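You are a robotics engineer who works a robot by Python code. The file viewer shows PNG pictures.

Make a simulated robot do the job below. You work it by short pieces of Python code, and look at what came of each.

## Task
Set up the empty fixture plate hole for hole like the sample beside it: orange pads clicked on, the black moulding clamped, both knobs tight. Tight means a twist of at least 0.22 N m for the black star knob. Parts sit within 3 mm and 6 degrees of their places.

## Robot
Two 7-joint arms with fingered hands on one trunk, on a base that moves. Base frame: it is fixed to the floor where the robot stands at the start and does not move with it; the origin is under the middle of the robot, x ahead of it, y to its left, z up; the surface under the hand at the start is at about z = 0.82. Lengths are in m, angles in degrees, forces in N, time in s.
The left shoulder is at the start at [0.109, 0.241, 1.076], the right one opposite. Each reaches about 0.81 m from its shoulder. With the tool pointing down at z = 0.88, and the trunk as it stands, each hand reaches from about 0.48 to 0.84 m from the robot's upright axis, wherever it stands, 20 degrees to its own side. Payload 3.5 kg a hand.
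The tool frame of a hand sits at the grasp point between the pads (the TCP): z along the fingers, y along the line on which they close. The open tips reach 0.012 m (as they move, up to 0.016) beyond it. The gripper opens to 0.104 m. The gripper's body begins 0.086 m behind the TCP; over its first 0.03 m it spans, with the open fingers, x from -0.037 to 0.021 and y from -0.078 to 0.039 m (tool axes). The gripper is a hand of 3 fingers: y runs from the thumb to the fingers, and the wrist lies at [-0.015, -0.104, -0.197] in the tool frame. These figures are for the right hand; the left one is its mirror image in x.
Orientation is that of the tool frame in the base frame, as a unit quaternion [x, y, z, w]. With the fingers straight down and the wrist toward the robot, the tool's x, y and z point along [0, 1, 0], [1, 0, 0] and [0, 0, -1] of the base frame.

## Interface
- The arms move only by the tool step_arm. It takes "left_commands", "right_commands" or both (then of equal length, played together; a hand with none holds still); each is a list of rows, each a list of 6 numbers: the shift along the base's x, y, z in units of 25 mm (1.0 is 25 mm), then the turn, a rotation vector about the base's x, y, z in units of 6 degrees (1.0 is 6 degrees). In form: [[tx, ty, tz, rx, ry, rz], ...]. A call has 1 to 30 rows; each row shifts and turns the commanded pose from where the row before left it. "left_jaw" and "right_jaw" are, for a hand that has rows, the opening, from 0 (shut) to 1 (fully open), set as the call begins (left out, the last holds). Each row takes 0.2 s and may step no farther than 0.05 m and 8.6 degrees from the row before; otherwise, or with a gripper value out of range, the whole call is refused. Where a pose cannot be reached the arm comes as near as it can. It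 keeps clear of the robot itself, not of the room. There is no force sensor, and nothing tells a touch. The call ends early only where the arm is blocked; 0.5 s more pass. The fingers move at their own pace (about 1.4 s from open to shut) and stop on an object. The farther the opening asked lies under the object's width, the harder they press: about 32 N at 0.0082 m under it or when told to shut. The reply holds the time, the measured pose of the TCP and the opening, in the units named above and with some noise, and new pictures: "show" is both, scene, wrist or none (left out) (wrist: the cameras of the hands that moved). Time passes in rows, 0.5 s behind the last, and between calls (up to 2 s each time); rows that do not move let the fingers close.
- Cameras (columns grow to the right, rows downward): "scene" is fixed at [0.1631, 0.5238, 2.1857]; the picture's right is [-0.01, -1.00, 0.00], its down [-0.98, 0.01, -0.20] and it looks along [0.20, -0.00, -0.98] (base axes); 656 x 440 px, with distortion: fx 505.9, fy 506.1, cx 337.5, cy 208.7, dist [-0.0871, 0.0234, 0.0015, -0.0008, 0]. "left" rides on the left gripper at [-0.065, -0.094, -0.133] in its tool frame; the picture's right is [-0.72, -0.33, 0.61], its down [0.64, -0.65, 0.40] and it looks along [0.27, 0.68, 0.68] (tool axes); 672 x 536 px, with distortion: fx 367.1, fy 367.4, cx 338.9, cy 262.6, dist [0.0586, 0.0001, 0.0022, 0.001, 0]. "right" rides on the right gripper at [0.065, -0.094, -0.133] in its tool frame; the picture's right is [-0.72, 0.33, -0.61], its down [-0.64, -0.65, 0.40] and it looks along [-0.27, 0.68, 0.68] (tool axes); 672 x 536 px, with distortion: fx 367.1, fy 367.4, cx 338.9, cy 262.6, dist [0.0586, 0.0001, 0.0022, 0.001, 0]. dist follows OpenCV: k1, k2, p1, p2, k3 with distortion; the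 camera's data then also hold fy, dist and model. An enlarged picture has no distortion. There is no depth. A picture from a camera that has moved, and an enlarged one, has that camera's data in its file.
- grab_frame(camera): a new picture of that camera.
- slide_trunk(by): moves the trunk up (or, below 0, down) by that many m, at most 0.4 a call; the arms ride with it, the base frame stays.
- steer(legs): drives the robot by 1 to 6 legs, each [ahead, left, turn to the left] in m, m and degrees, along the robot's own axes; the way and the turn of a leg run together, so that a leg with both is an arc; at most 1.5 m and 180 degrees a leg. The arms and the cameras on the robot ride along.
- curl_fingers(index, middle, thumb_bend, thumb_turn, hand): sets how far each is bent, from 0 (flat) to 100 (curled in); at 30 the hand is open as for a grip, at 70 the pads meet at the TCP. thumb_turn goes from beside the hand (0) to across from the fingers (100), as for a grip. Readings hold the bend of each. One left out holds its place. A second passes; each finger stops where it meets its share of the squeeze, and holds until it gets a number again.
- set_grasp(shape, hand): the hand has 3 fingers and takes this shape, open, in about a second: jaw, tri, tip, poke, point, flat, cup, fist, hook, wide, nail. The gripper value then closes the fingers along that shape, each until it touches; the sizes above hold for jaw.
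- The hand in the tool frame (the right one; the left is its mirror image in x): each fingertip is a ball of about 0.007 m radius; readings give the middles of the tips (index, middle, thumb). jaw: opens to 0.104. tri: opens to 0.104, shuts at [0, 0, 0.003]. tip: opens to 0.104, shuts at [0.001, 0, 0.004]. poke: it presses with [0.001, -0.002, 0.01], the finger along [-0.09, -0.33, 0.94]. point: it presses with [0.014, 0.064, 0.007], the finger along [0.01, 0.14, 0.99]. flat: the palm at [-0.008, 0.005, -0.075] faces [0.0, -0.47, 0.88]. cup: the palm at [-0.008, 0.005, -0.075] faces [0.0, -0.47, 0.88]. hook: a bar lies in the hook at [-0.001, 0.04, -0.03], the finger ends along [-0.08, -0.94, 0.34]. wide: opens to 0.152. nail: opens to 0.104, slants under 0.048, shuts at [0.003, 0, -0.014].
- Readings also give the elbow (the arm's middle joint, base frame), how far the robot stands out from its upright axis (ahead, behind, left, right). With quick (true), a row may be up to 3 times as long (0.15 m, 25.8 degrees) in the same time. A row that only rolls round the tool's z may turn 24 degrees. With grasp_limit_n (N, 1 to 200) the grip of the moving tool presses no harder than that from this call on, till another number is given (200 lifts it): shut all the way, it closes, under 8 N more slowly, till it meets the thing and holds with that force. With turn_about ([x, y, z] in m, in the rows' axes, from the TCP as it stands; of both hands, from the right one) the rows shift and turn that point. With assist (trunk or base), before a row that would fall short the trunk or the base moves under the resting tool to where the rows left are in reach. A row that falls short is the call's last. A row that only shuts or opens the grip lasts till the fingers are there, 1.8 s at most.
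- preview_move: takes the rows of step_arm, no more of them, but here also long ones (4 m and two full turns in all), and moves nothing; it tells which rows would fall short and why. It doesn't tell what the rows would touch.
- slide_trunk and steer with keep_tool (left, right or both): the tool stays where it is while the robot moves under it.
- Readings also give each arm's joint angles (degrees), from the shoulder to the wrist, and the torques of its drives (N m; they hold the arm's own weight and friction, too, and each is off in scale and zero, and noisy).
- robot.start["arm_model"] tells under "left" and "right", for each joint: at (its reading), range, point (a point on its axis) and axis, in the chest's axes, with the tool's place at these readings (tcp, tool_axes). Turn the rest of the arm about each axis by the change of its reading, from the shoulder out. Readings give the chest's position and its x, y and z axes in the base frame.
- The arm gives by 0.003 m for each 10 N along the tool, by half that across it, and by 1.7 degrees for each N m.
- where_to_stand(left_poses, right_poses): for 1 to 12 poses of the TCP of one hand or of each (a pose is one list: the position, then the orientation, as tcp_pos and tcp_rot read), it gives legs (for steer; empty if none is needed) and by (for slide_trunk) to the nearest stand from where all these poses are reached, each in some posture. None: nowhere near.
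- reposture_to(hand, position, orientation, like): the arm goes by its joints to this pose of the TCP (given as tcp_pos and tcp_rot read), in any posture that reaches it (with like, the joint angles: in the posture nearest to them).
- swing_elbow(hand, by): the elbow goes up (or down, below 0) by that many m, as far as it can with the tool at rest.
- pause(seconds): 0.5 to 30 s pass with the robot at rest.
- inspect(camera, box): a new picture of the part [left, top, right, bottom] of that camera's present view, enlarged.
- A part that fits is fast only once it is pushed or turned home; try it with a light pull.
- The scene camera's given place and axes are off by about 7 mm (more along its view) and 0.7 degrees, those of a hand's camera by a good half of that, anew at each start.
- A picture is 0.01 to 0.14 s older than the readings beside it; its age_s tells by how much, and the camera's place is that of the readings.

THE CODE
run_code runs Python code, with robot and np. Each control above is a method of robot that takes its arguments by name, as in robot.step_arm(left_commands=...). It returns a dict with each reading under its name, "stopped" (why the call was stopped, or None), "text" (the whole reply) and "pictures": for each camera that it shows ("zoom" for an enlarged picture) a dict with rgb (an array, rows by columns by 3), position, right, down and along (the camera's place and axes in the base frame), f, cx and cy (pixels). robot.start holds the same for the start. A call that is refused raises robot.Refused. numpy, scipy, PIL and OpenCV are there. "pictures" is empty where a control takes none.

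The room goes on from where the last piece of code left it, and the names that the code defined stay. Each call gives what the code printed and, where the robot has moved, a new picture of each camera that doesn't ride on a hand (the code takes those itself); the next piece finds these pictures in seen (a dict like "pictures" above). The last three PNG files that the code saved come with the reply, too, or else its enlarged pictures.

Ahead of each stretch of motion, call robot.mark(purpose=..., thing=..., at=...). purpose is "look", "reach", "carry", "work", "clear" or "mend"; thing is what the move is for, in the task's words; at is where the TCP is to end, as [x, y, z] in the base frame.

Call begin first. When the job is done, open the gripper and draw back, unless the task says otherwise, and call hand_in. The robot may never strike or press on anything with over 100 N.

Request:
begin()

```text
The code runs in /workdir/runs/start0.
clock: 0.0
left_tcp_pos: [0.3693, 0.4314, 1.1691]
left_tcp_rot: [0.707, 0.707, 0.0, 0.0]
left_gripper_width: 0.1034
left_shape: jaw
left_bend: [30.0, 30.0, 30.0, 97.0]
left_fingertips: [[-0.0059, 0.0574, 0.003], [0.0109, 0.0593, 0.0045], [-0.0002, -0.059, 0.0017]]
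left_joint angles: [37.0, 101.7, 32.5, 107.8, 106.7, -103.0, 24.5]
left_joint torques: [3.35, 9.4, 3.9, -1.93, -0.2, 0.56, 0.13]
left_elbow: [0.1011, 0.533, 1.1558]
right_tcp_pos: [0.4787, 0.0329, 1.1902]
right_tcp_rot: [0.707, 0.707, 0.001, 0.0]
right_gripper_width: 0.1034
right_shape: jaw
right_bend: [30.0, 30.0, 30.0, 97.0]
right_fingertips: [[0.0063, 0.0577, 0.0031], [-0.0116, 0.0592, 0.0044], [-0.0008, -0.0594, 0.0024]]
right_joint angles: [134.5, 0.5, -62.5, 78.7, 76.8, -115.2, 73.6]
right_joint torques: [10.77, 2.74, 4.04, -1.71, -0.44, 0.26, -0.06]
right_elbow: [0.3615, -0.2201, 1.2382]
trunk travel left (down, up): [-0.175, 0.579]
robot x, y, heading: [-0.0006, 0.0003, -0.2]
stands out: [0.555, 0.24, 0.6, 0.304]
chest position: [0.0891, -0.0009, 1.0799]
chest axes: [[0.9685, 0.0, -0.2489], [0.0, 1.0, 0.0], [0.2489, 0.0, 0.9685]]
at 0 s; pictures: scene
```

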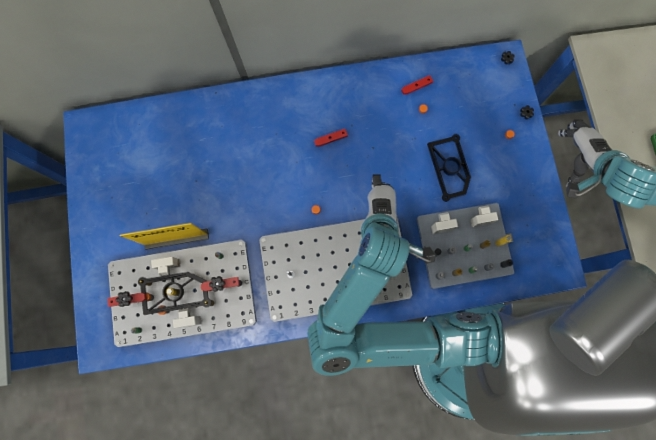

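```python
print(robot.start.keys())
print({k:v for k,v in robot.start['pictures']['scene'].items() if k!='rgb'})
print(robot.start['arm_model'])
from PIL import Image
def insp(cam,box,name):
    r=robot.inspect(camera=cam,box=box)
    p=r['pictures']['zoom']
    Image.fromarray(p['rgb']).save(name+'.png')
    print(name,p['rgb'].shape,{k:v for k,v in p.items() if k!='rgb'})
    return p
z_s=insp('scene',[100,220,270,360],'a')
z_r=insp('scene',[400,190,530,300],'b')
z_p=insp('scene',[250,190,420,330],'c')
```

```text
dict_keys(['stopped', 'text', 'clock', 'left_tcp_pos', 'left_tcp_rot', 'left_gripper_width', 'left_shape', 'left_bend', 'left_fingertips', 'left_joint angles', 'left_joint torques', 'left_elbow', 'right_tcp_pos', 'right_tcp_rot', 'right_gripper_width', 'right_shape', 'right_bend', 'right_fingertips', 'right_joint angles', 'right_joint torques', 'right_elbow', 'trunk travel left (down, up)', 'robot x, y, heading', 'stands out', 'chest position', 'chest axes', 'pictures', 'arm_model'])
{'position': array([0.1631, 0.5238, 2.1857]), 'right': array([-0.0093, -1.    ,  0.    ]), 'down': array([-0.9789,  0.0091, -0.2042]), 'along': array([ 0.2042, -0.0019, -0.9789]), 'f': 505.9, 'cx': 337.5, 'cy': 208.7, 'fy': 506.1, 'dist': array([-0.0871,  0.0234,  0.0015, -0.0008,  0.    ]), 'model': 'radial', 'age_s': 0.016}
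{'left': {'at': [36.99, 101.75, 32.48, 107.82, 106.66, -102.97, 24.48], 'range': [[-66.0, 170.0], [-23.0, 147.0], [-147.0, 147.0], [2.0, 144.0], [-164.0, 164.0], [-115.0, 115.0], [-172.0, 172.0]], 'point': [[0.02, 0.1735, 0.0], [0.02, 0.2405, 0.0], [0.0089, 0.3291, 0.0147], [-0.0067, 0.5327, 0.0757], [0.0268, 0.5225, 0.1625], [0.0983, 0.4461, 0.3203], [0.1413, 0.4461, 0.286]], 'axis': [[0.0, -1.0, 0.0], [0.7988, 0.0, 0.6016], [0.1225, -0.979, -0.1627], [0.9259, 0.1718, -0.3366], [-0.3778, 0.4037, -0.8332], [-0.2585, -0.9101, -0.3237], [-0.7815, 0.0001, 0.6238]], 'slides': [False, False, False, False, False, False, False], 'tcp': [0.2485, 0.431, 0.1552], 'tool_axes': [[0.0, 1.0, -0.0002], [0.9686, 0.0001, 0.2487], [0.2487, -0.0001, -0.9686]]}, 'right': {'at': [134.55, 0.51, -62.53, 78.75, 76.83, -115.17, 73.61], 'range': [[-66.0, 170.0], [-23.0, 147.0], [-147.0, 147.0], [2.0, 144.0], [-164.0, 164.0], [-115.0, 115.0], [-172.0, 172.0]], 'point': [[0.02, -0.1735, 0.0], [0.02, -0.2405, 0.0], [0.0845, -0.2413, 0.0635], [0.2258, -0.2177, 0.2212], [0.2323, -0.1455, 0.2805], [0.1996, 0.0189, 0.3684], [0.2425, 0.0188, 0.3341]], 'axis': [[0.0, -1.0, 0.0], [0.7015, 0.0, -0.7127], [0.7126, -0.0088, 0.7015], [-0.6253, -0.4612, 0.6295], [-0.1728, 0.8684, 0.4647], [0.5984, -0.2822, 0.7498], [0.7815, -0.0003, -0.6239]], 'slides': [False, False, False, False, False, False, False], 'tcp': [0.3498, 0.0339, 0.2034], 'tool_axes': [[0.0003, 1.0, -0.0002], [0.9686, -0.0002, 0.2487], [0.2487, -0.0002, -0.9686]]}}
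a (444, 656, 3) {'position': array([0.1631, 0.5238, 2.1857]), 'right': array([-0.0093, -1.    ,  0.    ]), 'down': array([-0.9789,  0.0091, -0.2042]), 'along': array([ 0.2042, -0.0019, -0.9789]), 'f': 1564.9, 'cx': 808.6, 'cy': -35.0, 'age_s': 0.016}
b (444, 656, 3) {'position': array([0.1631, 0.5238, 2.1857]), 'right': array([-0.0093, -1.    ,  0.    ]), 'down': array([-0.9789,  0.0091, -0.2042]), 'along': array([ 0.2042, -0.0019, -0.9789]), 'f': 2012.1, 'cx': -185.6, 'cy': 75.6, 'age_s': 0.016}
c (444, 656, 3) {'position': array([0.1631, 0.5238, 2.1857]), 'right': array([-0.0093, -1.    ,  0.    ]), 'down': array([-0.9789,  0.0091, -0.2042]), 'along': array([ 0.2042, -0.0019, -0.9789]), 'f': 1594.3, 'cx': 335.7, 'cy': 59.0, 'age_s': 0.016}
at 0 s; pictures: a.png, b.png, c.png
```

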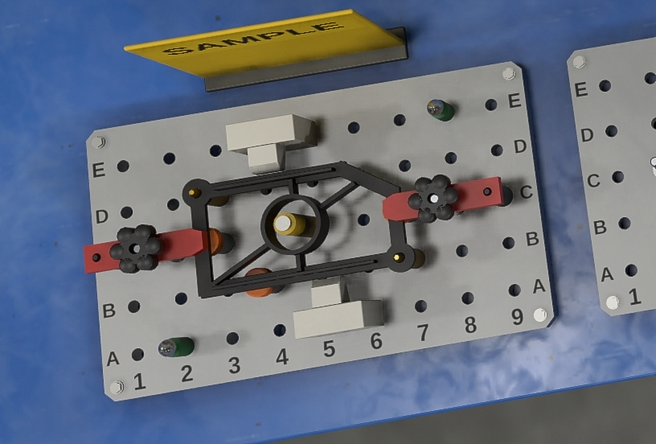

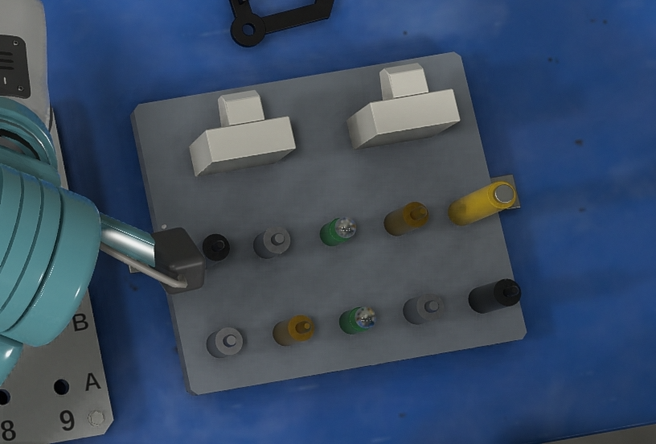

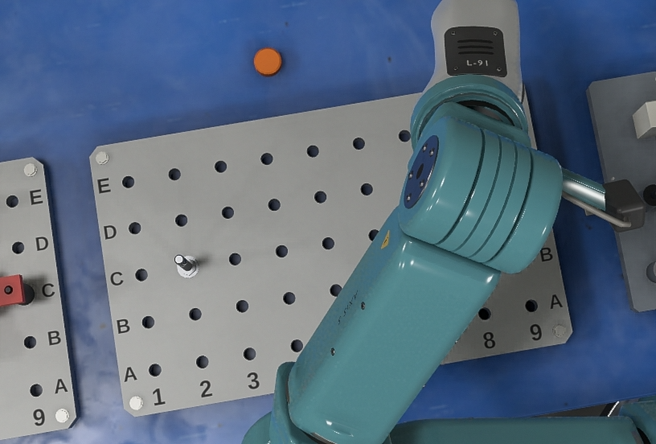

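```python
z1=insp('scene',[103,255,193,335],'a')
z2=insp('scene',[160,240,250,320],'b')
z3=insp('scene',[125,280,215,350],'c')
```

```text
a (444, 656, 3) {'position': array([0.1631, 0.5238, 2.1857]), 'right': array([-0.0093, -1.    ,  0.    ]), 'down': array([-0.9789,  0.0091, -0.2042]), 'along': array([ 0.2042, -0.0019, -0.9789]), 'f': 2726.5, 'cx': 1365.7, 'cy': -250.7, 'age_s': 0.016}
b (444, 656, 3) {'position': array([0.1631, 0.5238, 2.1857]), 'right': array([-0.0093, -1.    ,  0.    ]), 'down': array([-0.9789,  0.0091, -0.2042]), 'along': array([ 0.2042, -0.0019, -0.9789]), 'f': 2762.0, 'cx': 1058.2, 'cy': -171.3, 'age_s': 0.016}
c (444, 656, 3) {'position': array([0.1631, 0.5238, 2.1857]), 'right': array([-0.0093, -1.    ,  0.    ]), 'down': array([-0.9789,  0.0091, -0.2042]), 'along': array([ 0.2042, -0.0019, -0.9789]), 'f': 3108.8, 'cx': 1372.4, 'cy': -440.6, 'age_s': 0.016}
at 0 s; pictures: a.png, b.png, c.png
```

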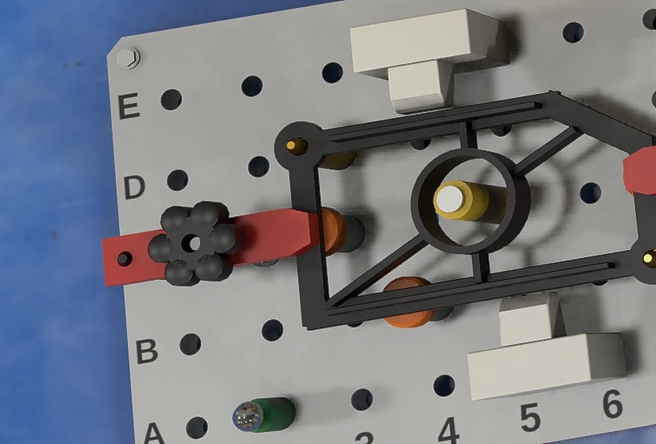

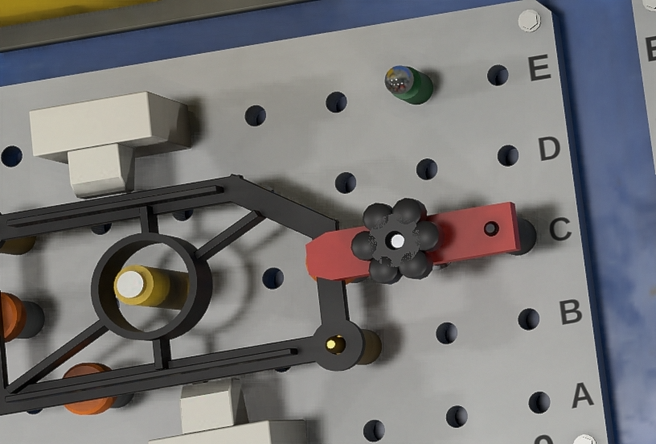

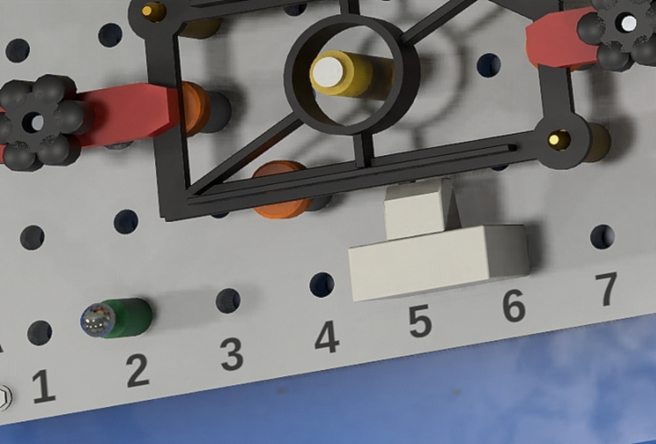

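```python
z4=insp('scene',[390,40,550,160],'a')
z5=insp('scene',[405,125,515,215],'b')
z6=insp('scene',[280,115,390,225],'c')
```

```text
a (444, 656, 3) {'position': array([0.1631, 0.5238, 2.1857]), 'right': array([-0.0093, -1.    ,  0.    ]), 'down': array([-0.9789,  0.0091, -0.2042]), 'along': array([ 0.2042, -0.0019, -0.9789]), 'f': 1801.6, 'cx': -154.6, 'cy': 617.4, 'age_s': 0.016}
b (444, 656, 3) {'position': array([0.1631, 0.5238, 2.1857]), 'right': array([-0.0093, -1.    ,  0.    ]), 'down': array([-0.9789,  0.0091, -0.2042]), 'along': array([ 0.2042, -0.0019, -0.9789]), 'f': 2460.6, 'cx': -274.6, 'cy': 413.3, 'age_s': 0.016}
c (444, 656, 3) {'position': array([0.1631, 0.5238, 2.1857]), 'right': array([-0.0093, -1.    ,  0.    ]), 'down': array([-0.9789,  0.0091, -0.2042]), 'along': array([ 0.2042, -0.0019, -0.9789]), 'f': 2032.9, 'cx': 338.0, 'cy': 378.2, 'age_s': 0.016}
at 0 s; pictures: a.png, b.png, c.png
```

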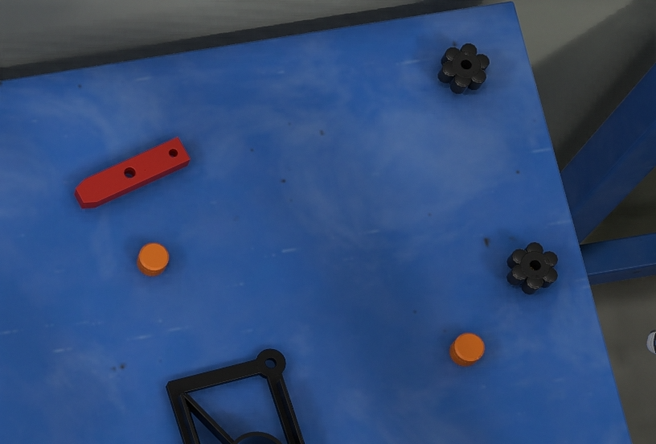

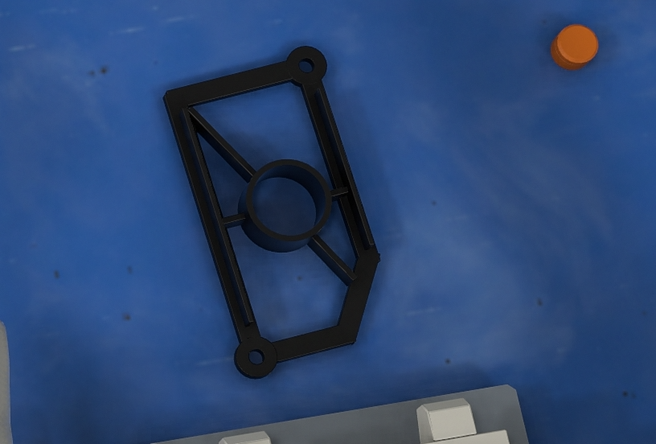

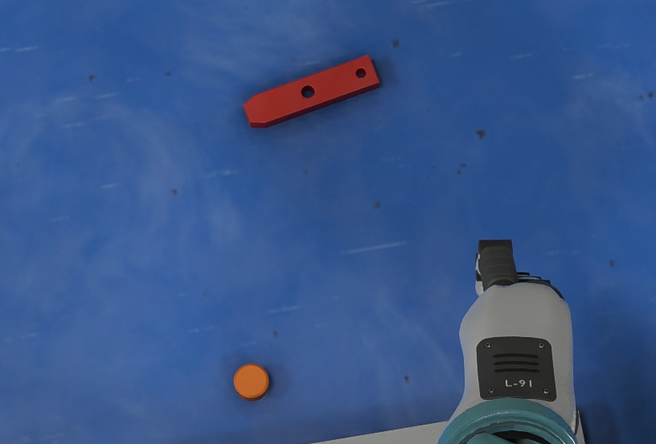

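```python
import time
def grab(cam,name=None):
    r=robot.grab_frame(camera=cam)
    p=r['pictures'][cam]
    if name: Image.fromarray(p['rgb']).save(name+'.png')
    return p
L0=grab('left','a'); R0=grab('right','b')
print({k:v for k,v in L0.items() if k!='rgb'})
print({k:v for k,v in R0.items() if k!='rgb'})
print([m for m in dir(robot) if not m.startswith('_')])
```

```text
{'position': array([0.2745, 0.3656, 1.3023]), 'right': array([-0.3257, -0.7202, -0.6127]), 'down': array([-0.6536,  0.6396, -0.4044]), 'along': array([ 0.683 ,  0.2688, -0.6791]), 'f': 367.1, 'cx': 338.9, 'cy': 262.6, 'fy': 367.4, 'dist': array([0.0586, 0.0001, 0.0022, 0.001 , 0.    ]), 'model': 'radial', 'age_s': 0.033}
{'position': array([0.3859, 0.0978, 1.3245]), 'right': array([ 0.3256, -0.719 ,  0.614 ]), 'down': array([-0.6535, -0.6405, -0.4033]), 'along': array([ 0.6833, -0.2699, -0.6784]), 'f': 367.1, 'cx': 338.9, 'cy': 262.6, 'fy': 367.4, 'dist': array([0.0586, 0.0001, 0.0022, 0.001 , 0.    ]), 'model': 'radial', 'age_s': 0.037}
['Refused', 'start']
at 0 s; pictures: a.png, b.png
```

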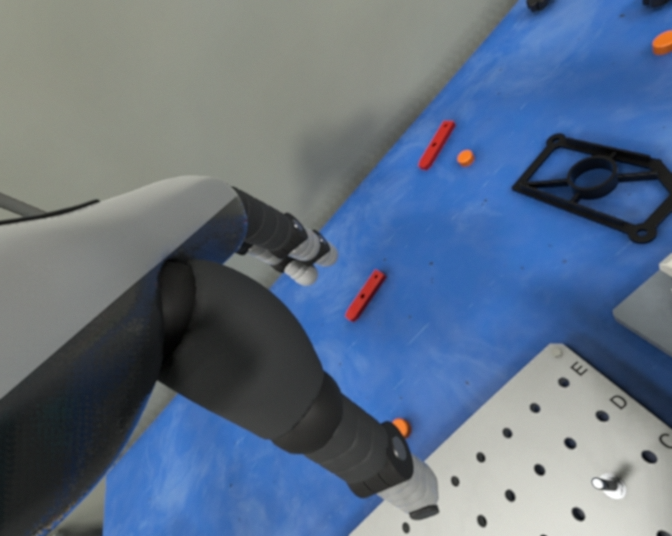

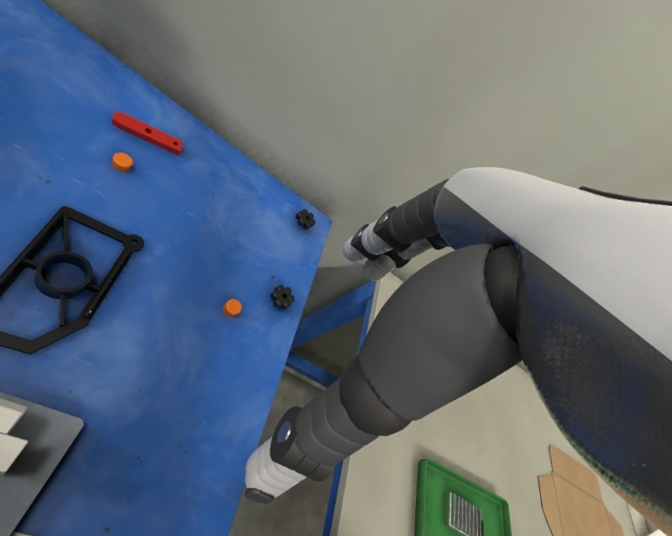

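```python
import cv2
from scipy.spatial.transform import Rotation as Rot
from scipy.optimize import least_squares
np.set_printoptions(precision=4,suppress=True,linewidth=160)
S0=robot.start['pictures']['scene']
def camR(p): 
    M=np.array([p['right'],p['down'],p['along']]).T
    U,_,Vt=np.linalg.svd(M); return U@Vt
def Kd(p):
    K=np.array([[p['f'],0,p['cx']],[0,p.get('fy',p['f']),p['cy']],[0,0,1.]])
    return K,np.array(p.get('dist',np.zeros(5)),float)
def ray(p,uv):
    K,d=Kd(p)
    n=cv2.undistortPoints(np.array(uv,float).reshape(-1,1,2),K,d).reshape(-1,2)
    v=np.c_[n,np.ones(len(n))]@camR(p).T
    return v/np.linalg.norm(v,axis=1,keepdims=True)
def onz(p,uv,z):
    v=ray(p,uv); o=np.array(p['position'])
    t=(z-o[2])/v[:,2]
    return np.squeeze(o+v*t[:,None])
def proj(p,X):
    X=np.atleast_2d(X); K,d=Kd(p)
    c=(X-p['position'])@camR(p)
    uv,_=cv2.projectPoints(c.reshape(-1,1,3),np.zeros(3),np.zeros(3),K,d)
    return np.squeeze(uv)
def tri(obs):
    A=np.zeros((3,3));b=np.zeros(3)
    for p,uv in obs:
        v=ray(p,uv)[0];M=np.eye(3)-np.outer(v,v);A+=M;b+=M@p['position']
    X=np.linalg.solve(A,b)
    return X,[np.linalg.norm(np.cross(X-p['position'],ray(p,uv)[0])) for p,uv in obs]
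print('pad far',tri([(S0,(423.5,108)),(L0,(465.5,156)),(R0,(122.5,160))]))
print('pad far LR',tri([(L0,(465.5,156)),(R0,(122.5,160))]))
print('strap hole',tri([(S0,(417,84.5)),(L0,(436.5,144)),(R0,(148,131))]))
for n,uv in dict(TL=(65,111),TR=(522,40),BR=(585,286),BL=(79,373),pad1=(316,209),pad2=(423,108),pad3=(510,133),knob1=(507,58),knob2=(527,112),strap1=(331,137),strap2=(417,85),mould=(450,167),rackTL=(418,216),rackTR=(500,203),rackBR=(514,273),rackBL=(431,288),plTL=(259,237),plBL=(269,322),plBR=(412,299),smTL=(107,261),smTR=(245,239),smBR=(256,323),smBL=(114,347)).items():
    print(n,onz(S0,uv,0.82))
```

```text
pad far (array([0.7414, 0.269 , 0.8311]), [np.float64(0.0029747749904381203), np.float64(0.0026496081078382556), np.float64(0.004285068672234539)])
pad far LR (array([0.7436, 0.268 , 0.8303]), [np.float64(0.0031950366640616343), np.float64(0.0031950366640615072)])
strap hole (array([0.8145, 0.284 , 0.8303]), [np.float64(0.0025677993617567495), np.float64(0.003692208248816509), np.float64(0.0044383887978465845)])
TL [0.7512 1.3237 0.82  ]
TR [ 0.9665 -0.0443  0.82  ]
BR [ 0.2266 -0.1534  0.82  ]
BL [0.01   1.2108 0.82  ]
pad1 [0.4477 0.5804 0.82  ]
pad2 [0.7438 0.2706 0.82  ]
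pad3 [0.6667 0.0212 0.82  ]
knob1 [0.9054 0.0081 0.82  ]
knob2 [ 0.7318 -0.0355  0.82  ]
strap1 [0.6567 0.5377 0.82  ]
strap2 [0.8163 0.2846 0.82  ]
mould [0.5653 0.2025 0.82  ]
rackTL [0.4254 0.2995 0.82  ]
rackTR [0.4602 0.0674 0.82  ]
rackBR [0.2653 0.0429 0.82  ]
rackBL [0.2285 0.2722 0.82  ]
plTL [0.3711 0.7362 0.82  ]
plBL [0.1435 0.7053 0.82  ]
plBR [0.2001 0.3245 0.82  ]
smTL [0.3077 1.1553 0.82  ]
smTR [0.3659 0.7745 0.82  ]
smBR [0.1411 0.7397 0.82  ]
smBL [0.0781 1.1193 0.82  ]
at 0 s; pictures: none, as the robot has not moved
```

```python
zr1=insp('scene',[425,225,520,290],'a')
zl1=insp('left',[520,400,672,536],'b')
zl2=insp('left',[500,110,672,260],'c')
```

```text
a (444, 656, 3) {'position': array([0.1631, 0.5238, 2.1857]), 'right': array([-0.0093, -1.    ,  0.    ]), 'down': array([-0.9789,  0.0091, -0.2042]), 'along': array([ 0.2042, -0.0019, -0.9789]), 'f': 3403.6, 'cx': -589.9, 'cy': -109.7, 'age_s': 0.016}
b (538, 672, 3) {'position': array([0.2745, 0.3656, 1.3023]), 'right': array([-0.3257, -0.7202, -0.6127]), 'down': array([-0.6536,  0.6396, -0.4044]), 'along': array([ 0.683 ,  0.2688, -0.6791]), 'f': 1507.6, 'cx': -667.3, 'cy': -532.2, 'age_s': 0.033}
c (538, 672, 3) {'position': array([0.2745, 0.3656, 1.3023]), 'right': array([-0.3257, -0.7202, -0.6127]), 'down': array([-0.6536,  0.6396, -0.4044]), 'along': array([ 0.683 ,  0.2688, -0.6791]), 'f': 1341.8, 'cx': -534.2, 'cy': 547.3, 'age_s': 0.033}
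at 0 s; pictures: a.png, b.png, c.png
```

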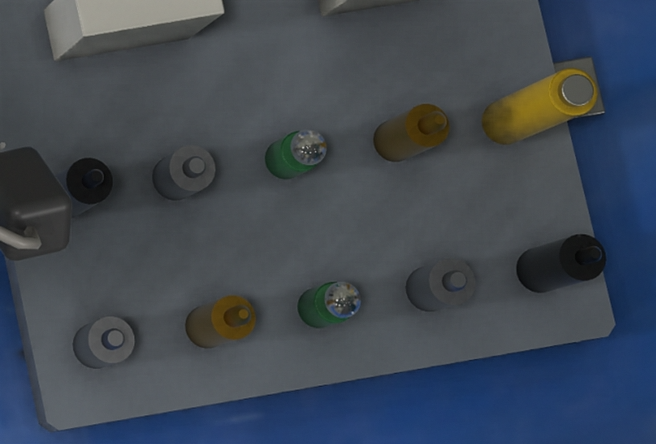

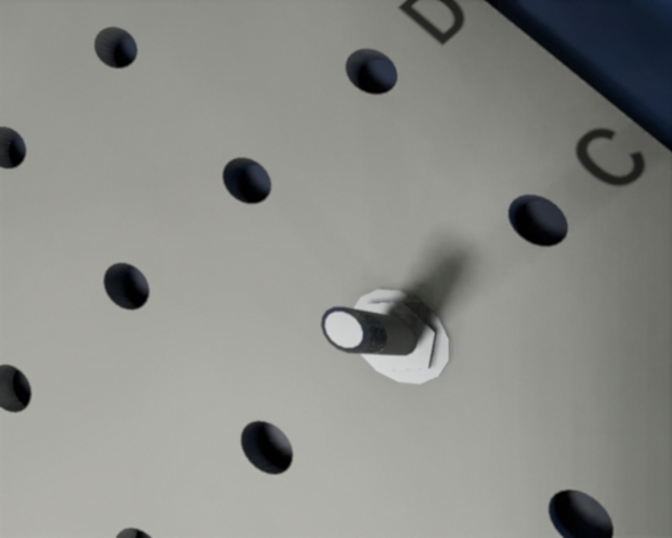

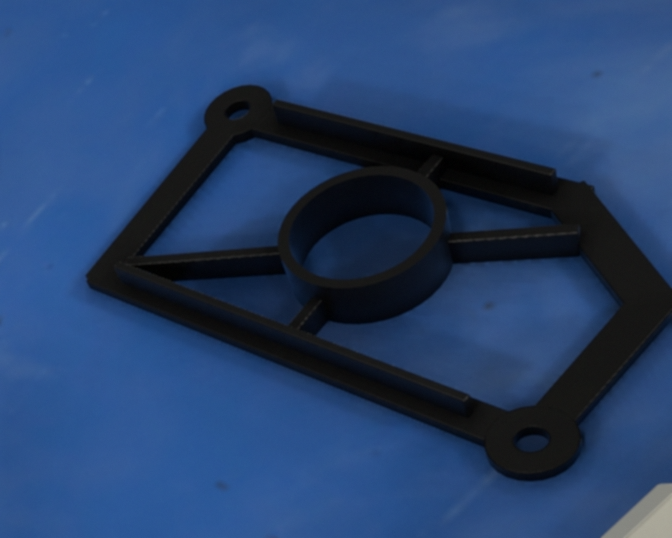

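```python
ROWS='ABCDE'
def hl(name,pitch=0.04): return np.array([(int(name[1])-5)*pitch,(ROWS.index(name[0])-2)*pitch,0.])
ALLH=[r+str(c) for r in ROWS for c in range(1,10)]
def Rz(a): return Rot.from_euler('z',a).as_matrix()
def p2w(P,l): return np.array(P[:3])+np.atleast_2d(l)@Rz(P[3]).T if np.ndim(l)>1 else np.array(P[:3])+Rz(P[3])@np.array(l)
def w2p(P,X): return (np.array(X)-P[:3])@Rz(P[3])
def rect(p,P,c,half,res,z=None):
    # top view (plate frame, u right, v up) about local point c
    hx,hy=(half,half) if np.isscalar(half) else half
    us=np.arange(-hx,hx+res/2,res); vs=np.arange(hy,-hy-res/2,-res)
    U,V=np.meshgrid(us,vs)
    L=np.stack([U+c[0],V+c[1],np.full_like(U,c[2])],-1).reshape(-1,3)
    uv=proj(p,p2w(P,L)).reshape(U.shape+(2,)).astype(np.float32)
    im=cv2.remap(p['rgb'],uv[...,0],uv[...,1],cv2.INTER_CUBIC,borderValue=(255,0,255))
    return im,U+c[0],V+c[1]
def findhole(p,P,l,half=0.012,res=0.0001,rr=(0.0033,0.0056)):
    uv=proj(p,p2w(P,l)); H,W=p['rgb'].shape[:2]
    if not(5<uv[0]<W-5 and 5<uv[1]<H-5): return None
    im,U,V=rect(p,P,l,half,res)
    if ((im[...,0]==255)&(im[...,1]==0)).mean()>0.2: return None
    g=cv2.GaussianBlur(im[...,0].astype(np.float32),(0,0),1)
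    bg=np.percentile(g,70); dk=np.percentile(g,4)
    if bg-dk<30: return None
    m=(g<(bg*0.55+dk*0.45)).astype(np.uint8)
    cs,_=cv2.findContours(m,cv2.RETR_EXTERNAL,cv2.CHAIN_APPROX_NONE)
    best=None
    for c in cs:
        if len(c)<30: continue
        c=c[:,0,:]; 
        if c.min()<=0 or c.max()>=m.shape[0]-1: continue
        x=U[c[:,1],c[:,0]];y=V[c[:,1],c[:,0]]
        s=np.linalg.lstsq(np.c_[2*x,2*y,np.ones(len(x))],x*x+y*y,rcond=None)[0]
        r=np.sqrt(s[2]+s[0]**2+s[1]**2); e=np.std(np.hypot(x-s[0],y-s[1]))
        if rr[0]<r<rr[1] and e<0.00022 and (best is None or e<best[3]): best=(s[0],s[1],r,e)
    if best is None: return None
    return dict(uv=proj(p,p2w(P,[best[0],best[1],l[2]])),r=best[2]+res/2,e=best[3],off=np.array(best[:2])-l[:2])
def fitplate(p,obs,P0):
    f=lambda P: np.concatenate([proj(p,p2w(P,hl(n)))-uv for n,uv in obs.items()])
    s=least_squares(f,P0); return s.x,np.sqrt(np.mean(s.fun**2))
PS,e=fitplate(z_s,dict(E1=(123,166),A1=(138,354),E9=(491,104),A9=(514,290),A4=(280,330)),[0.22,0.95,0.83,-1.41]);print(PS,e)
PT,e=fitplate(z_p,dict(E1=(128,182),A1=(155,370),E7=(404,136),A9=(531,305),C4=(282,251)),[0.28,0.53,0.83,-1.41]);print(PT,e)
for nm,p,P in (('S',z_s,PS),('T',z_p,PT)):
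    o={n:findhole(p,P,hl(n)) for n in ALLH}; o={n:v for n,v in o.items() if v}
    P2,e=fitplate(p,{n:v['uv'] for n,v in o.items()},P)
    print(nm,len(o),P2,np.degrees(P2[3]),e,np.mean([v['r'] for v in o.values()]))
    if nm=='S':PS=P2
    else:PT=P2
PTl,e=fitplate(zl1,dict(C9=(538,220),D9=(371,71),D8=(247,180),E8=(116,47),D7=(126,286),C7=(267,447),B8=(581,516)),PT);print(PTl,np.degrees(PTl[3]),e)
```

```text
[ 0.2208  0.9444  0.827  -1.413 ] 0.28861453851991287
[ 0.2865  0.5292  0.8283 -1.4119] 0.205899827902976
S 22 [ 0.2208  0.9446  0.8277 -1.4134] -80.98469259139883 0.08870106485370803 0.005127529262297621
T 26 [ 0.2865  0.5294  0.8301 -1.4136] -80.99559254897531 0.03510883197481458 0.005120986709247147
[ 0.2816  0.5276  0.8401 -1.4098] -80.7770974736366 0.6529331786283827
at 0 s; pictures: none, as the robot has not moved
```

```python
def height(p,P,l,uv):
    f=lambda h: proj(p,p2w(P,np.array(l)+[0,0,h[0]]))-uv
    s=least_squares(f,[0.03]); return round(s.x[0],4),np.round(s.fun,1)
print('yellow C5',height(z1,PS,hl('C5'),(450,199)))
print('brass D3 tip',height(z1,PS,hl('D3'),(291,145)))
print('brass B7 tip',height(z2,PS,hl('B7'),(333,344)))
print('green A2',height(z3,PS,hl('A2'),(97,320)))
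print('green E8',height(z2,PS,hl('E8'),(400,79)))
print('heel C1',height(z1,PS,hl('C1'),(124,259)))
print('heel C9',height(z2,PS,hl('C9'),(491,228)))
print('knob C2',height(z1,PS,hl('C2'),(191,243)))
print('knob C8',height(z2,PS,hl('C8'),(397,241)))
print('pad B4',height(z3,PS,hl('B4'),(277,190)))
print('stud C2',height(z_p,PT,hl('C2'),(178,260)))
print('stud C8',height(zl1,PTl,hl('C8'),(343,329)))
# mosaic of the sample at full zoom
tiles=[]
for bx in ([100,235,209,308],[160,230,269,303],[100,282,209,355],[160,275,269,348]):
    tiles.append(robot.inspect(camera='scene',box=bx)['pictures']['zoom'])
def mosaic(tiles,P,c,half,res):
    out=None
    for t in tiles:
        im,U,V=rect(t,P,c,half,res)
        bad=cv2.dilate(((im[...,0]>240)&(im[...,1]<15)&(im[...,2]>240)).astype(np.uint8),np.ones((9,9)))>0
        if out is None: out=im.copy(); ob=bad
        else: out[ob&~bad]=im[ob&~bad]; ob=ob&bad
    return out
def gam(im,g=0.6): return (255*(im/255.)**g).astype(np.uint8)
def save(im,n): Image.fromarray(im).save(n+'.png')
save(gam(mosaic(tiles,PS,[0,0,0.04],(0.2,0.12),0.0003),0.7),'a')
save(gam(mosaic(tiles,PS,[0,0,0.0],(0.22,0.12),0.00033),0.7),'b')
```

```text
yellow C5 (np.float64(0.0878), array([ 0.1, -0.4]))
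brass D3 tip (np.float64(0.0612), array([ 0. , -0.2]))
brass B7 tip (np.float64(0.0575), array([ 0. , -0.1]))
green A2 (np.float64(0.0381), array([-0.1, -0.8]))
green E8 (np.float64(0.0354), array([-0.5,  1.1]))
heel C1 (np.float64(0.0648), array([ 0. , -0.7]))
heel C9 (np.float64(0.0641), array([-0. ,  0.1]))
knob C2 (np.float64(0.0856), array([ 0. , -0.4]))
knob C8 (np.float64(0.0804), array([ 0.1, -0.5]))
pad B4 (np.float64(0.0431), array([ 0. , -1.2]))
stud C2 (np.float64(0.0783), array([ 0.8, -1. ]))
stud C8 (np.float64(0.0823), array([ 0. , -0.2]))
at 0 s; pictures: a.png, b.png
```

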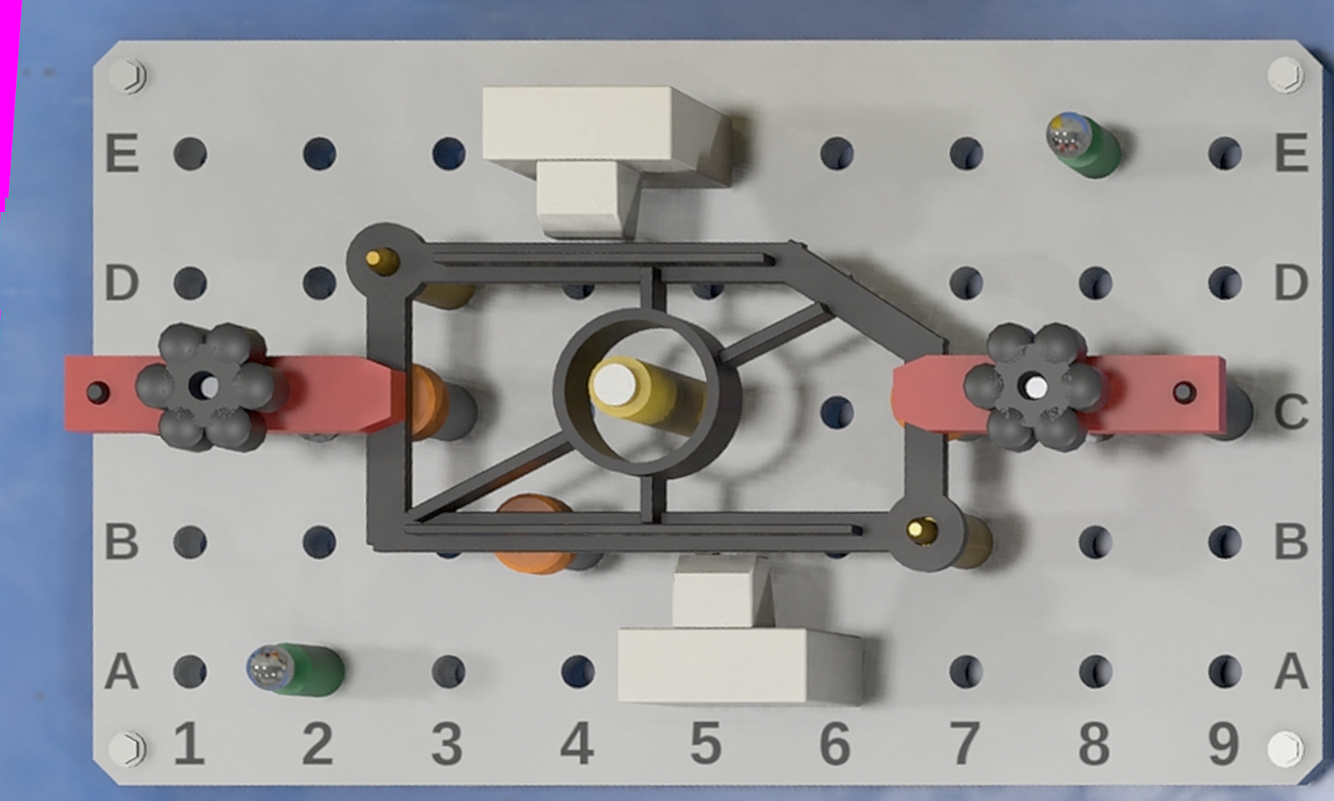

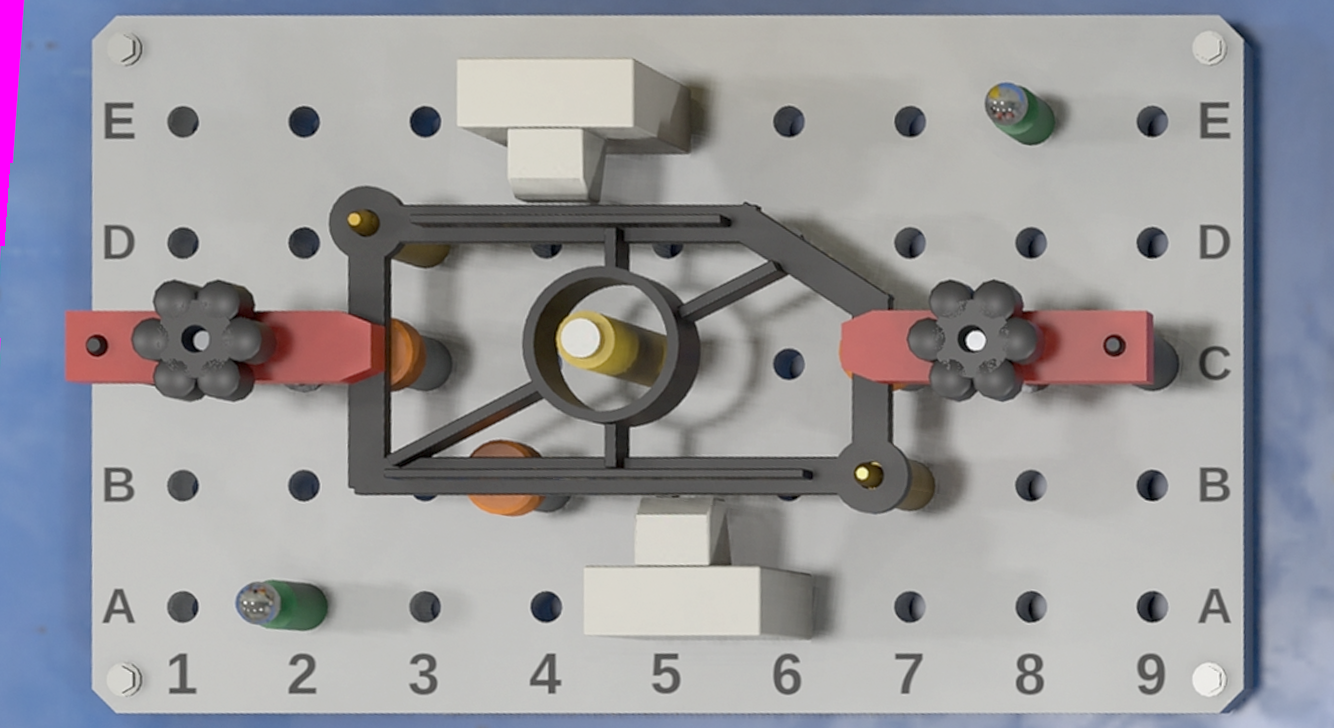

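```python
AM=robot.start['arm_model']
def rodr(a,t):
    K=np.array([[0,-a[2],a[1]],[a[2],0,-a[0]],[-a[1],a[0],0]]); return np.eye(3)+np.sin(t)*K+(1-np.cos(t))*K@K
AMN={h:dict(at=np.array(AM[h]['at']),pt=np.array(AM[h]['point']),ax=np.array(AM[h]['axis'])/np.linalg.norm(AM[h]['axis'],axis=1,keepdims=True),rg=np.array(AM[h]['range']),tcp=np.array(AM[h]['tcp']),R=np.array(AM[h]['tool_axes']).T) for h in ('left','right')}
def fk(h,q):
    m=AMN[h];R=np.eye(3);t=np.zeros(3);pts=[];axs=[]
    for i in range(7):
        pts.append(R@m['pt'][i]+t);axs.append(R@m['ax'][i])
        Ri=rodr(m['ax'][i],np.radians(q[i]-m['at'][i]))
        t=t+R@(m['pt'][i]-Ri@m['pt'][i]);R=R@Ri
    return R@m['tcp']+t,R@m['R'],np.array(pts),np.array(axs)
R0DOWN=np.array([[0,1,0],[1,0,0],[0,0,-1.]]).T
def Rtool(yaw): return Rz(np.radians(yaw))@R0DOWN
def quat(R): return Rot.from_matrix(R).as_quat()
def ik(h,p,R,q0,it=60):
    m=AMN[h];q=np.array(q0,float);mid=m['rg'].mean(1);hw=(m['rg'][:,1]-m['rg'][:,0])/2
    for k in range(it):
        t,Rc,pts,axs=fk(h,q)
        e=np.r_[p-t,0.3*Rot.from_matrix(R@Rc.T).as_rotvec()]
        J=np.r_[np.cross(axs,t-pts).T,0.3*axs.T]
        Jp=J.T@np.linalg.inv(J@J.T+1e-4*np.eye(6))
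        s=(q-mid)/hw
        dq=Jp@e+(np.eye(7)-Jp@J)@(-0.15*s**5)*(k<it-8)
        n=np.abs(dq).max()
        if n>0.3:dq*=0.3/n
        q=np.clip(q+np.degrees(dq),m['rg'][:,0],m['rg'][:,1])
    return q,np.linalg.norm(e),np.min(hw-np.abs(q-mid))
def pose(p,yaw): return list(map(float,p))+list(map(float,quat(Rtool(yaw))))
rackc=np.array([0.33,0.165,0.88])
for yaw in (9,99,-81,189):
    for h in ('left','right'):
        ps=[pose(p2w(PT,hl(n)+[0,0,0.04]),yaw) for n in ('A1','E1','A9','E9')]+[pose(rackc,yaw)]
        r=robot.where_to_stand(**{h+'_poses':ps}); print(yaw,h,r['text'])
```

```text
9 left legs: [[-0.15, 0.15, 0.0]]
by: 0.1
9 right legs: [[-0.225, 0.6, 0.0]]
by: 0.0
99 left legs: [[-0.075, 0.075, 0.0]]
by: 0.1
99 right legs: [[-0.15, 0.525, 0.0], [0.0, 0.0, 15.0]]
by: 0.0
-81 left legs: [[-0.15, 0.3, 0.0]]
by: 0.0
-81 right legs: [[-0.15, 0.75, 0.0]]
by: 0.0
189 left legs: [[0.0, 0.225, 0.0]]
by: 0.1
189 right legs: [[-0.15, 0.6, 0.0], [0.0, 0.0, 30.0]]
by: 0.0
at 0 s; pictures: scene
```

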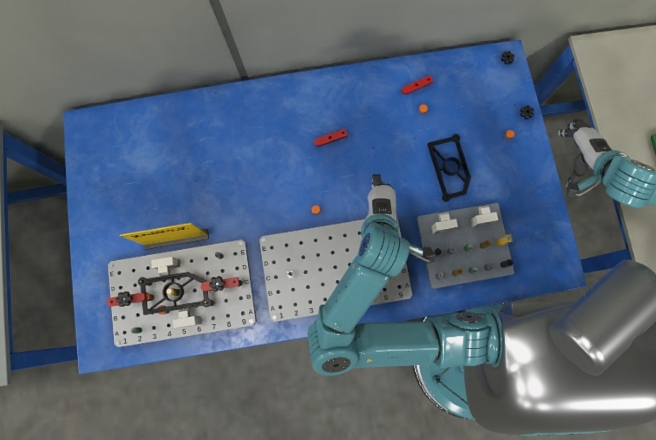

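```python
def chest_of(r): return np.array(r['chest position']),np.array(r['chest axes']).T
cp,cR=chest_of(robot.start)
print(cp+cR@fk('left',robot.start['left_joint angles'])[0])
rng=np.random.default_rng(0)
def sweep(h,cp,cR,p,q0,yaws):
    out=[];q=q0
    for y in yaws:
        q2,e,mg=ik(h,cR.T@(np.array(p)-cp),cR.T@Rtool(y),q,it=30)
        if e>0.002 or np.abs(q2-q).max()>60: break
        q=q2;out.append((y,mg,q))
    return out
t0=time.time()
for dz in (0.1,0.2,0.3):
    print('dz',dz)
    for x in (0.75,0.65,0.55,0.45,0.35):
        s=''
        for y in (0.5,0.35,0.2,0.05,-0.1,-0.25):
            c=cp+[0,0,dz];p=[x,y,0.88]
            q,e,mg=ik('left',cR.T@(p-c),cR.T@Rtool(0),[30,45,10,80,70,-50,20],it=80)
            if e>0.002: s+='      ---      ';continue
            a=sweep('left',c,cR,p,q,range(0,360,15));b=sweep('left',c,cR,p,q,range(0,-360,-15))
            s+=' [%4d,%4d]m%2d'%(b[-1][0] if b else 0,a[-1][0] if a else 0,mg)
        print(x,s)
print(time.time()-t0)
```

```text
[0.3683 0.43   1.1683]
dz 0.1
0.75       ---       [ -15,  60]m41 [ -30,  45]m39 [ -30,  15]m18      ---            ---      
0.65  [ -30, 105]m53 [ -75, 105]m47 [ -90, 105]m38 [ -90,  60]m34 [ -60,  15]m 9      ---      
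0.55  [ -75, 150]m52 [-180, 135]m32 [-210, 120]m26 [-165, 120]m21 [-120,  45]m18      ---      
0.45  [-165, 150]m32 [-210, 105]m11 [-240,  75]m 4 [-255,  75]m 4 [-165,  45]m 4      ---      
0.35  [-180, 135]m19      ---            ---       [   0,  30]m 1      ---            ---      
dz 0.2
0.75       ---            ---       [ -15,  30]m30      ---            ---            ---      
0.65  [ -15,  90]m46 [ -60,  90]m57 [ -75,  90]m47 [ -75,  60]m30 [ -45,   0]m 0      ---      
0.55  [ -60, 135]m62 [-120, 165]m42 [-180, 165]m36 [-135,  90]m31 [-105,  30]m15      ---      
0.45  [-165, 225]m43 [-210, 135]m22 [-240,  90]m16 [-240,  60]m24 [-150,  30]m15      ---      
0.35  [-180, 270]m30 [-240, 135]m 7 [-300,  90]m 1 [-285,  60]m13 [-195,  15]m 9      ---      
dz 0.3
0.75       ---            ---            ---            ---            ---            ---      
0.65       ---       [ -30,  75]m50 [ -45,  60]m39 [ -45,  30]m22      ---            ---      
0.55  [ -30, 105]m59 [ -75, 120]m56 [-105, 120]m45 [-105,  75]m31 [ -75,  15]m 8      ---      
0.45  [ -75, 165]m60 [-195, 210]m39 [-225, 135]m34 [-225, 105]m32 [-120,  30]m14      ---      
0.35  [-165, 255]m46 [-240, 165]m26 [-300, 120]m21 [-270,  90]m31 [-165,  30]m15      ---      
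8.822498321533203
at 0 s; pictures: none, as the robot has not moved
```

```python
LOG=[]
def show(r,h='right'):
    R=Rot.from_quat(r[h+'_tcp_rot']).as_matrix()
    rv=Rot.from_matrix(R@R0DOWN.T)
    print('t',r['clock'],'stopped',r['stopped'],'pos',r[h+'_tcp_pos'],'ypr',np.round(rv.as_euler('ZYX',degrees=True),2),'w',r[h+'_gripper_width'],'\n q',r[h+'_joint angles'],'base',r['robot x, y, heading'],'chest',r['chest position'])
robot.mark(purpose='reach',thing='grey post in the rack',at=[0.262,0.245,0.865])
r=robot.steer(legs=[[-0.223,0.55,9.2]]);show(r)
r=robot.slide_trunk(by=0.15);print(r['text']);LAST=r
```

```text
t 3.6 stopped None pos [0.1959, 0.6388, 1.1907] ypr [ 9.98  0.09 -0.07] w 0.1034 
 q [134.5, 0.5, -62.5, 78.7, 76.8, -115.2, 73.6] base [-0.2697, 0.5202, 9.9] chest [-0.1806, 0.5375, 1.0808]
clock: 6.0
left_tcp_pos: [0.0192, 1.0106, 1.3187]
left_tcp_rot: [0.643, 0.766, 0.0, 0.001]
left_gripper_width: 0.1034
left_shape: jaw
left_bend: [30.0, 30.0, 30.0, 97.0]
left_fingertips: [[-0.0059, 0.0574, 0.003], [0.0109, 0.0593, 0.0045], [-0.0002, -0.059, 0.0017]]
left_joint angles: [24.2, 112.2, 22.1, 102.4, 110.9, -87.0, 19.7]
left_joint torques: [4.62, 9.71, 4.94, -2.01, -0.16, 0.68, 0.17]
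left_elbow: [-0.3138, 1.0381, 1.3556]
right_tcp_pos: [0.1962, 0.6382, 1.339]
right_tcp_rot: [0.643, 0.765, -0.002, 0.0]
right_gripper_width: 0.1034
right_shape: jaw
right_bend: [30.0, 30.0, 30.0, 97.0]
right_fingertips: [[0.0063, 0.0577, 0.0031], [-0.0116, 0.0592, 0.0044], [-0.0008, -0.0594, 0.0024]]
right_joint angles: [120.4, -3.8, -56.8, 68.2, 63.4, -115.4, 62.2]
right_joint torques: [12.5, 1.97, 4.43, -0.74, -0.34, 0.25, -0.09]
right_elbow: [0.0856, 0.3865, 1.365]
trunk travel left (down, up): [-0.325, 0.429]
robot x, y, heading: [-0.2698, 0.5205, 9.9]
stands out: [0.556, 0.24, 0.587, 0.301]
chest position: [-0.2306, 0.5284, 1.2317]
chest axes: [[0.9791, 0.1721, -0.1082], [-0.1731, 0.9849, -0.0001], [0.1066, 0.0188, 0.9941]]
at 6 s; pictures: scene
```

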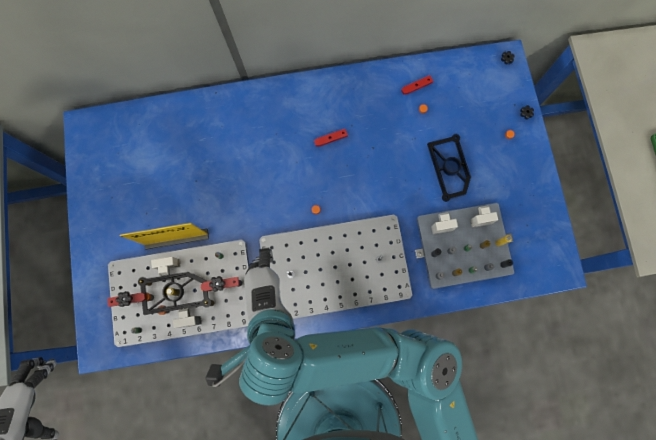

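```python
R1=grab('right','a'); L1=grab('left','b')
tilesR=[robot.inspect(camera='scene',box=bx)['pictures']['zoom'] for bx in ([412,195,521,268],[412,225,521,298])]
tilesT=[robot.inspect(camera='scene',box=bx)['pictures']['zoom'] for bx in ([265,215,374,288],[310,205,419,278],[265,255,374,328],[310,240,419,313])]
save(gam(mosaic(tilesR,PT,[0.365,0,0.0],(0.16,0.125),0.00027),0.6),'c')
```

```text
at 6 s; pictures: a.png, b.png, c.png
```

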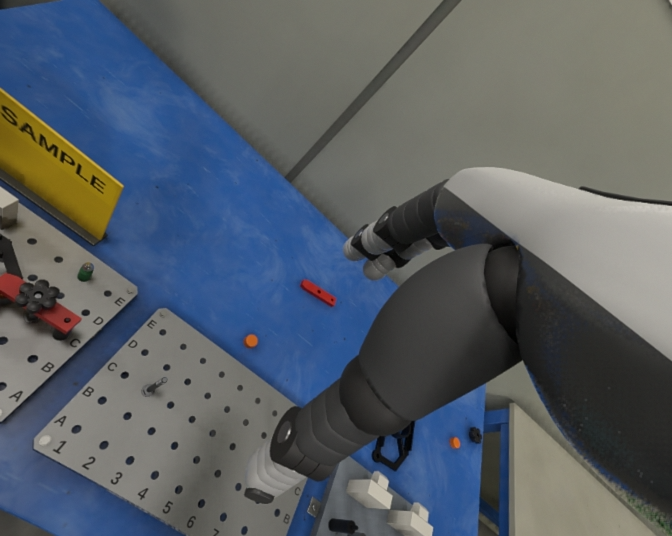

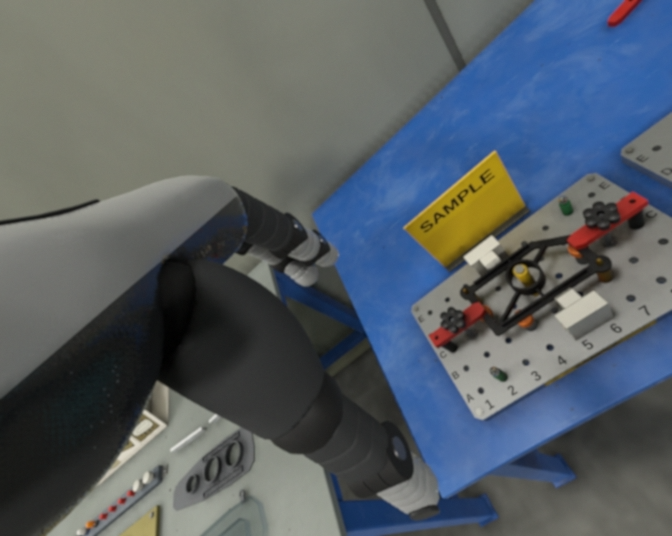

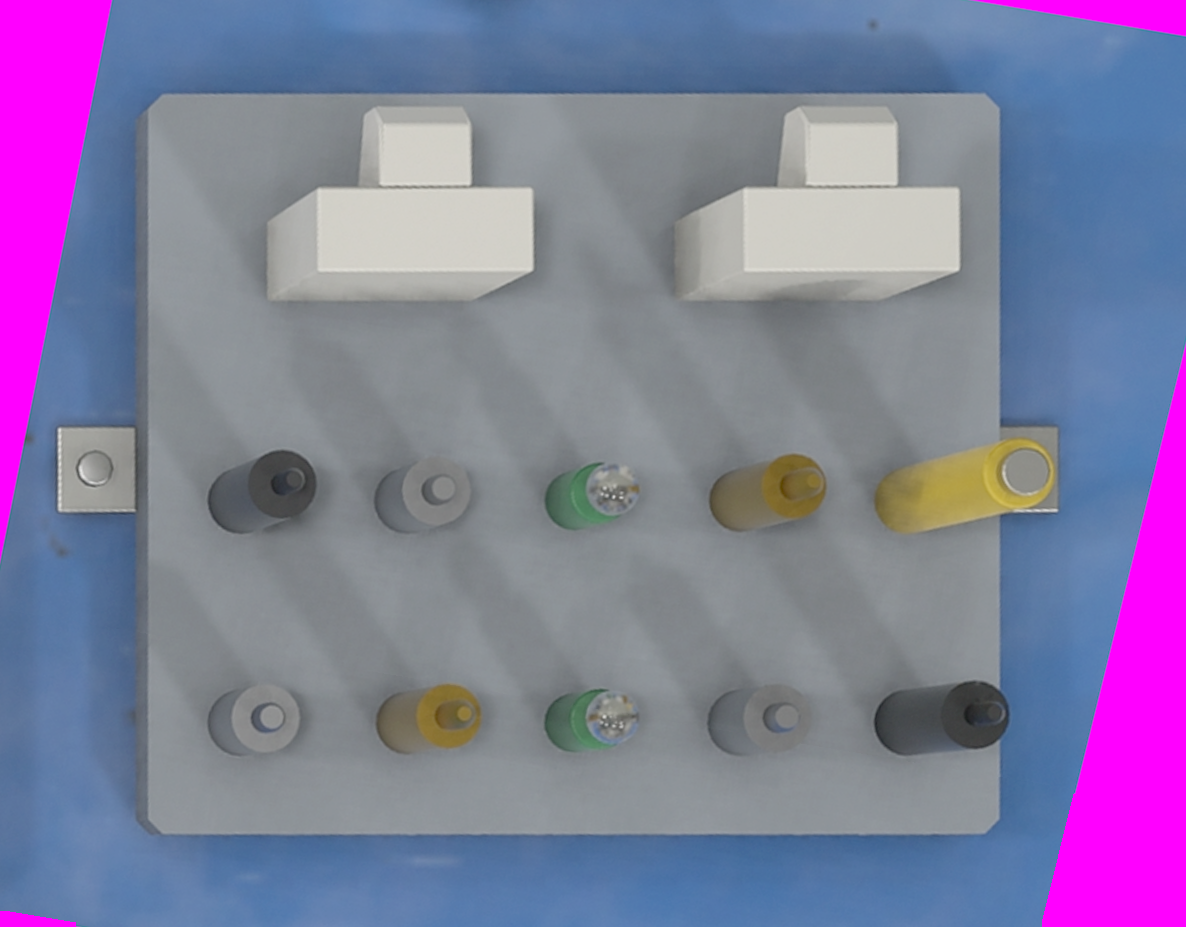

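```python
za=insp('left',[410,270,560,390],'a')
zb=insp('left',[530,175,672,290],'b')
zc=insp('right',[0,245,112,350],'c')
ps=[robot.grab_frame(camera='right') for i in range(6)]
for r in ps: print(r['clock'],r['right_tcp_pos'],r['right_tcp_rot'],r['pictures']['right']['position'],r['pictures']['right']['along'],r['right_joint torques'])
```

```text
a (538, 672, 3) {'position': array([-0.0621,  0.9297,  1.4518]), 'right': array([-0.1965, -0.7654, -0.6128]), 'down': array([-0.7538,  0.5176, -0.4049]), 'along': array([ 0.6271,  0.3825, -0.6786]), 'f': 1660.6, 'cx': -312.3, 'cy': -31.7, 'age_s': 0.024}
b (538, 672, 3) {'position': array([-0.0621,  0.9297,  1.4518]), 'right': array([-0.1965, -0.7654, -0.6128]), 'down': array([-0.7538,  0.5176, -0.4049]), 'along': array([ 0.6271,  0.3825, -0.6786]), 'f': 1748.2, 'cx': -868.1, 'cy': 410.2, 'age_s': 0.024}
c (538, 672, 3) {'position': array([0.0939, 0.6847, 1.473 ]), 'right': array([ 0.448 , -0.6513,  0.6124]), 'down': array([-0.5344, -0.7443, -0.4006]), 'along': array([ 0.7168, -0.1477, -0.6815]), 'f': 1926.9, 'cx': 1748.9, 'cy': 91.9, 'age_s': 0.028}
Traceback (most recent call last):
  File "code13", line 6, in <module>
    for r in ps: print(r['clock'],r['right_tcp_pos'],r['right_tcp_rot'],r['pictures']['right']['position'],r['pictures']['right']['along'],r['right_joint torques'])
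                       ~^^^^^^^^^
KeyError: 'clock'
at 6 s; pictures: a.png, b.png, c.png
```

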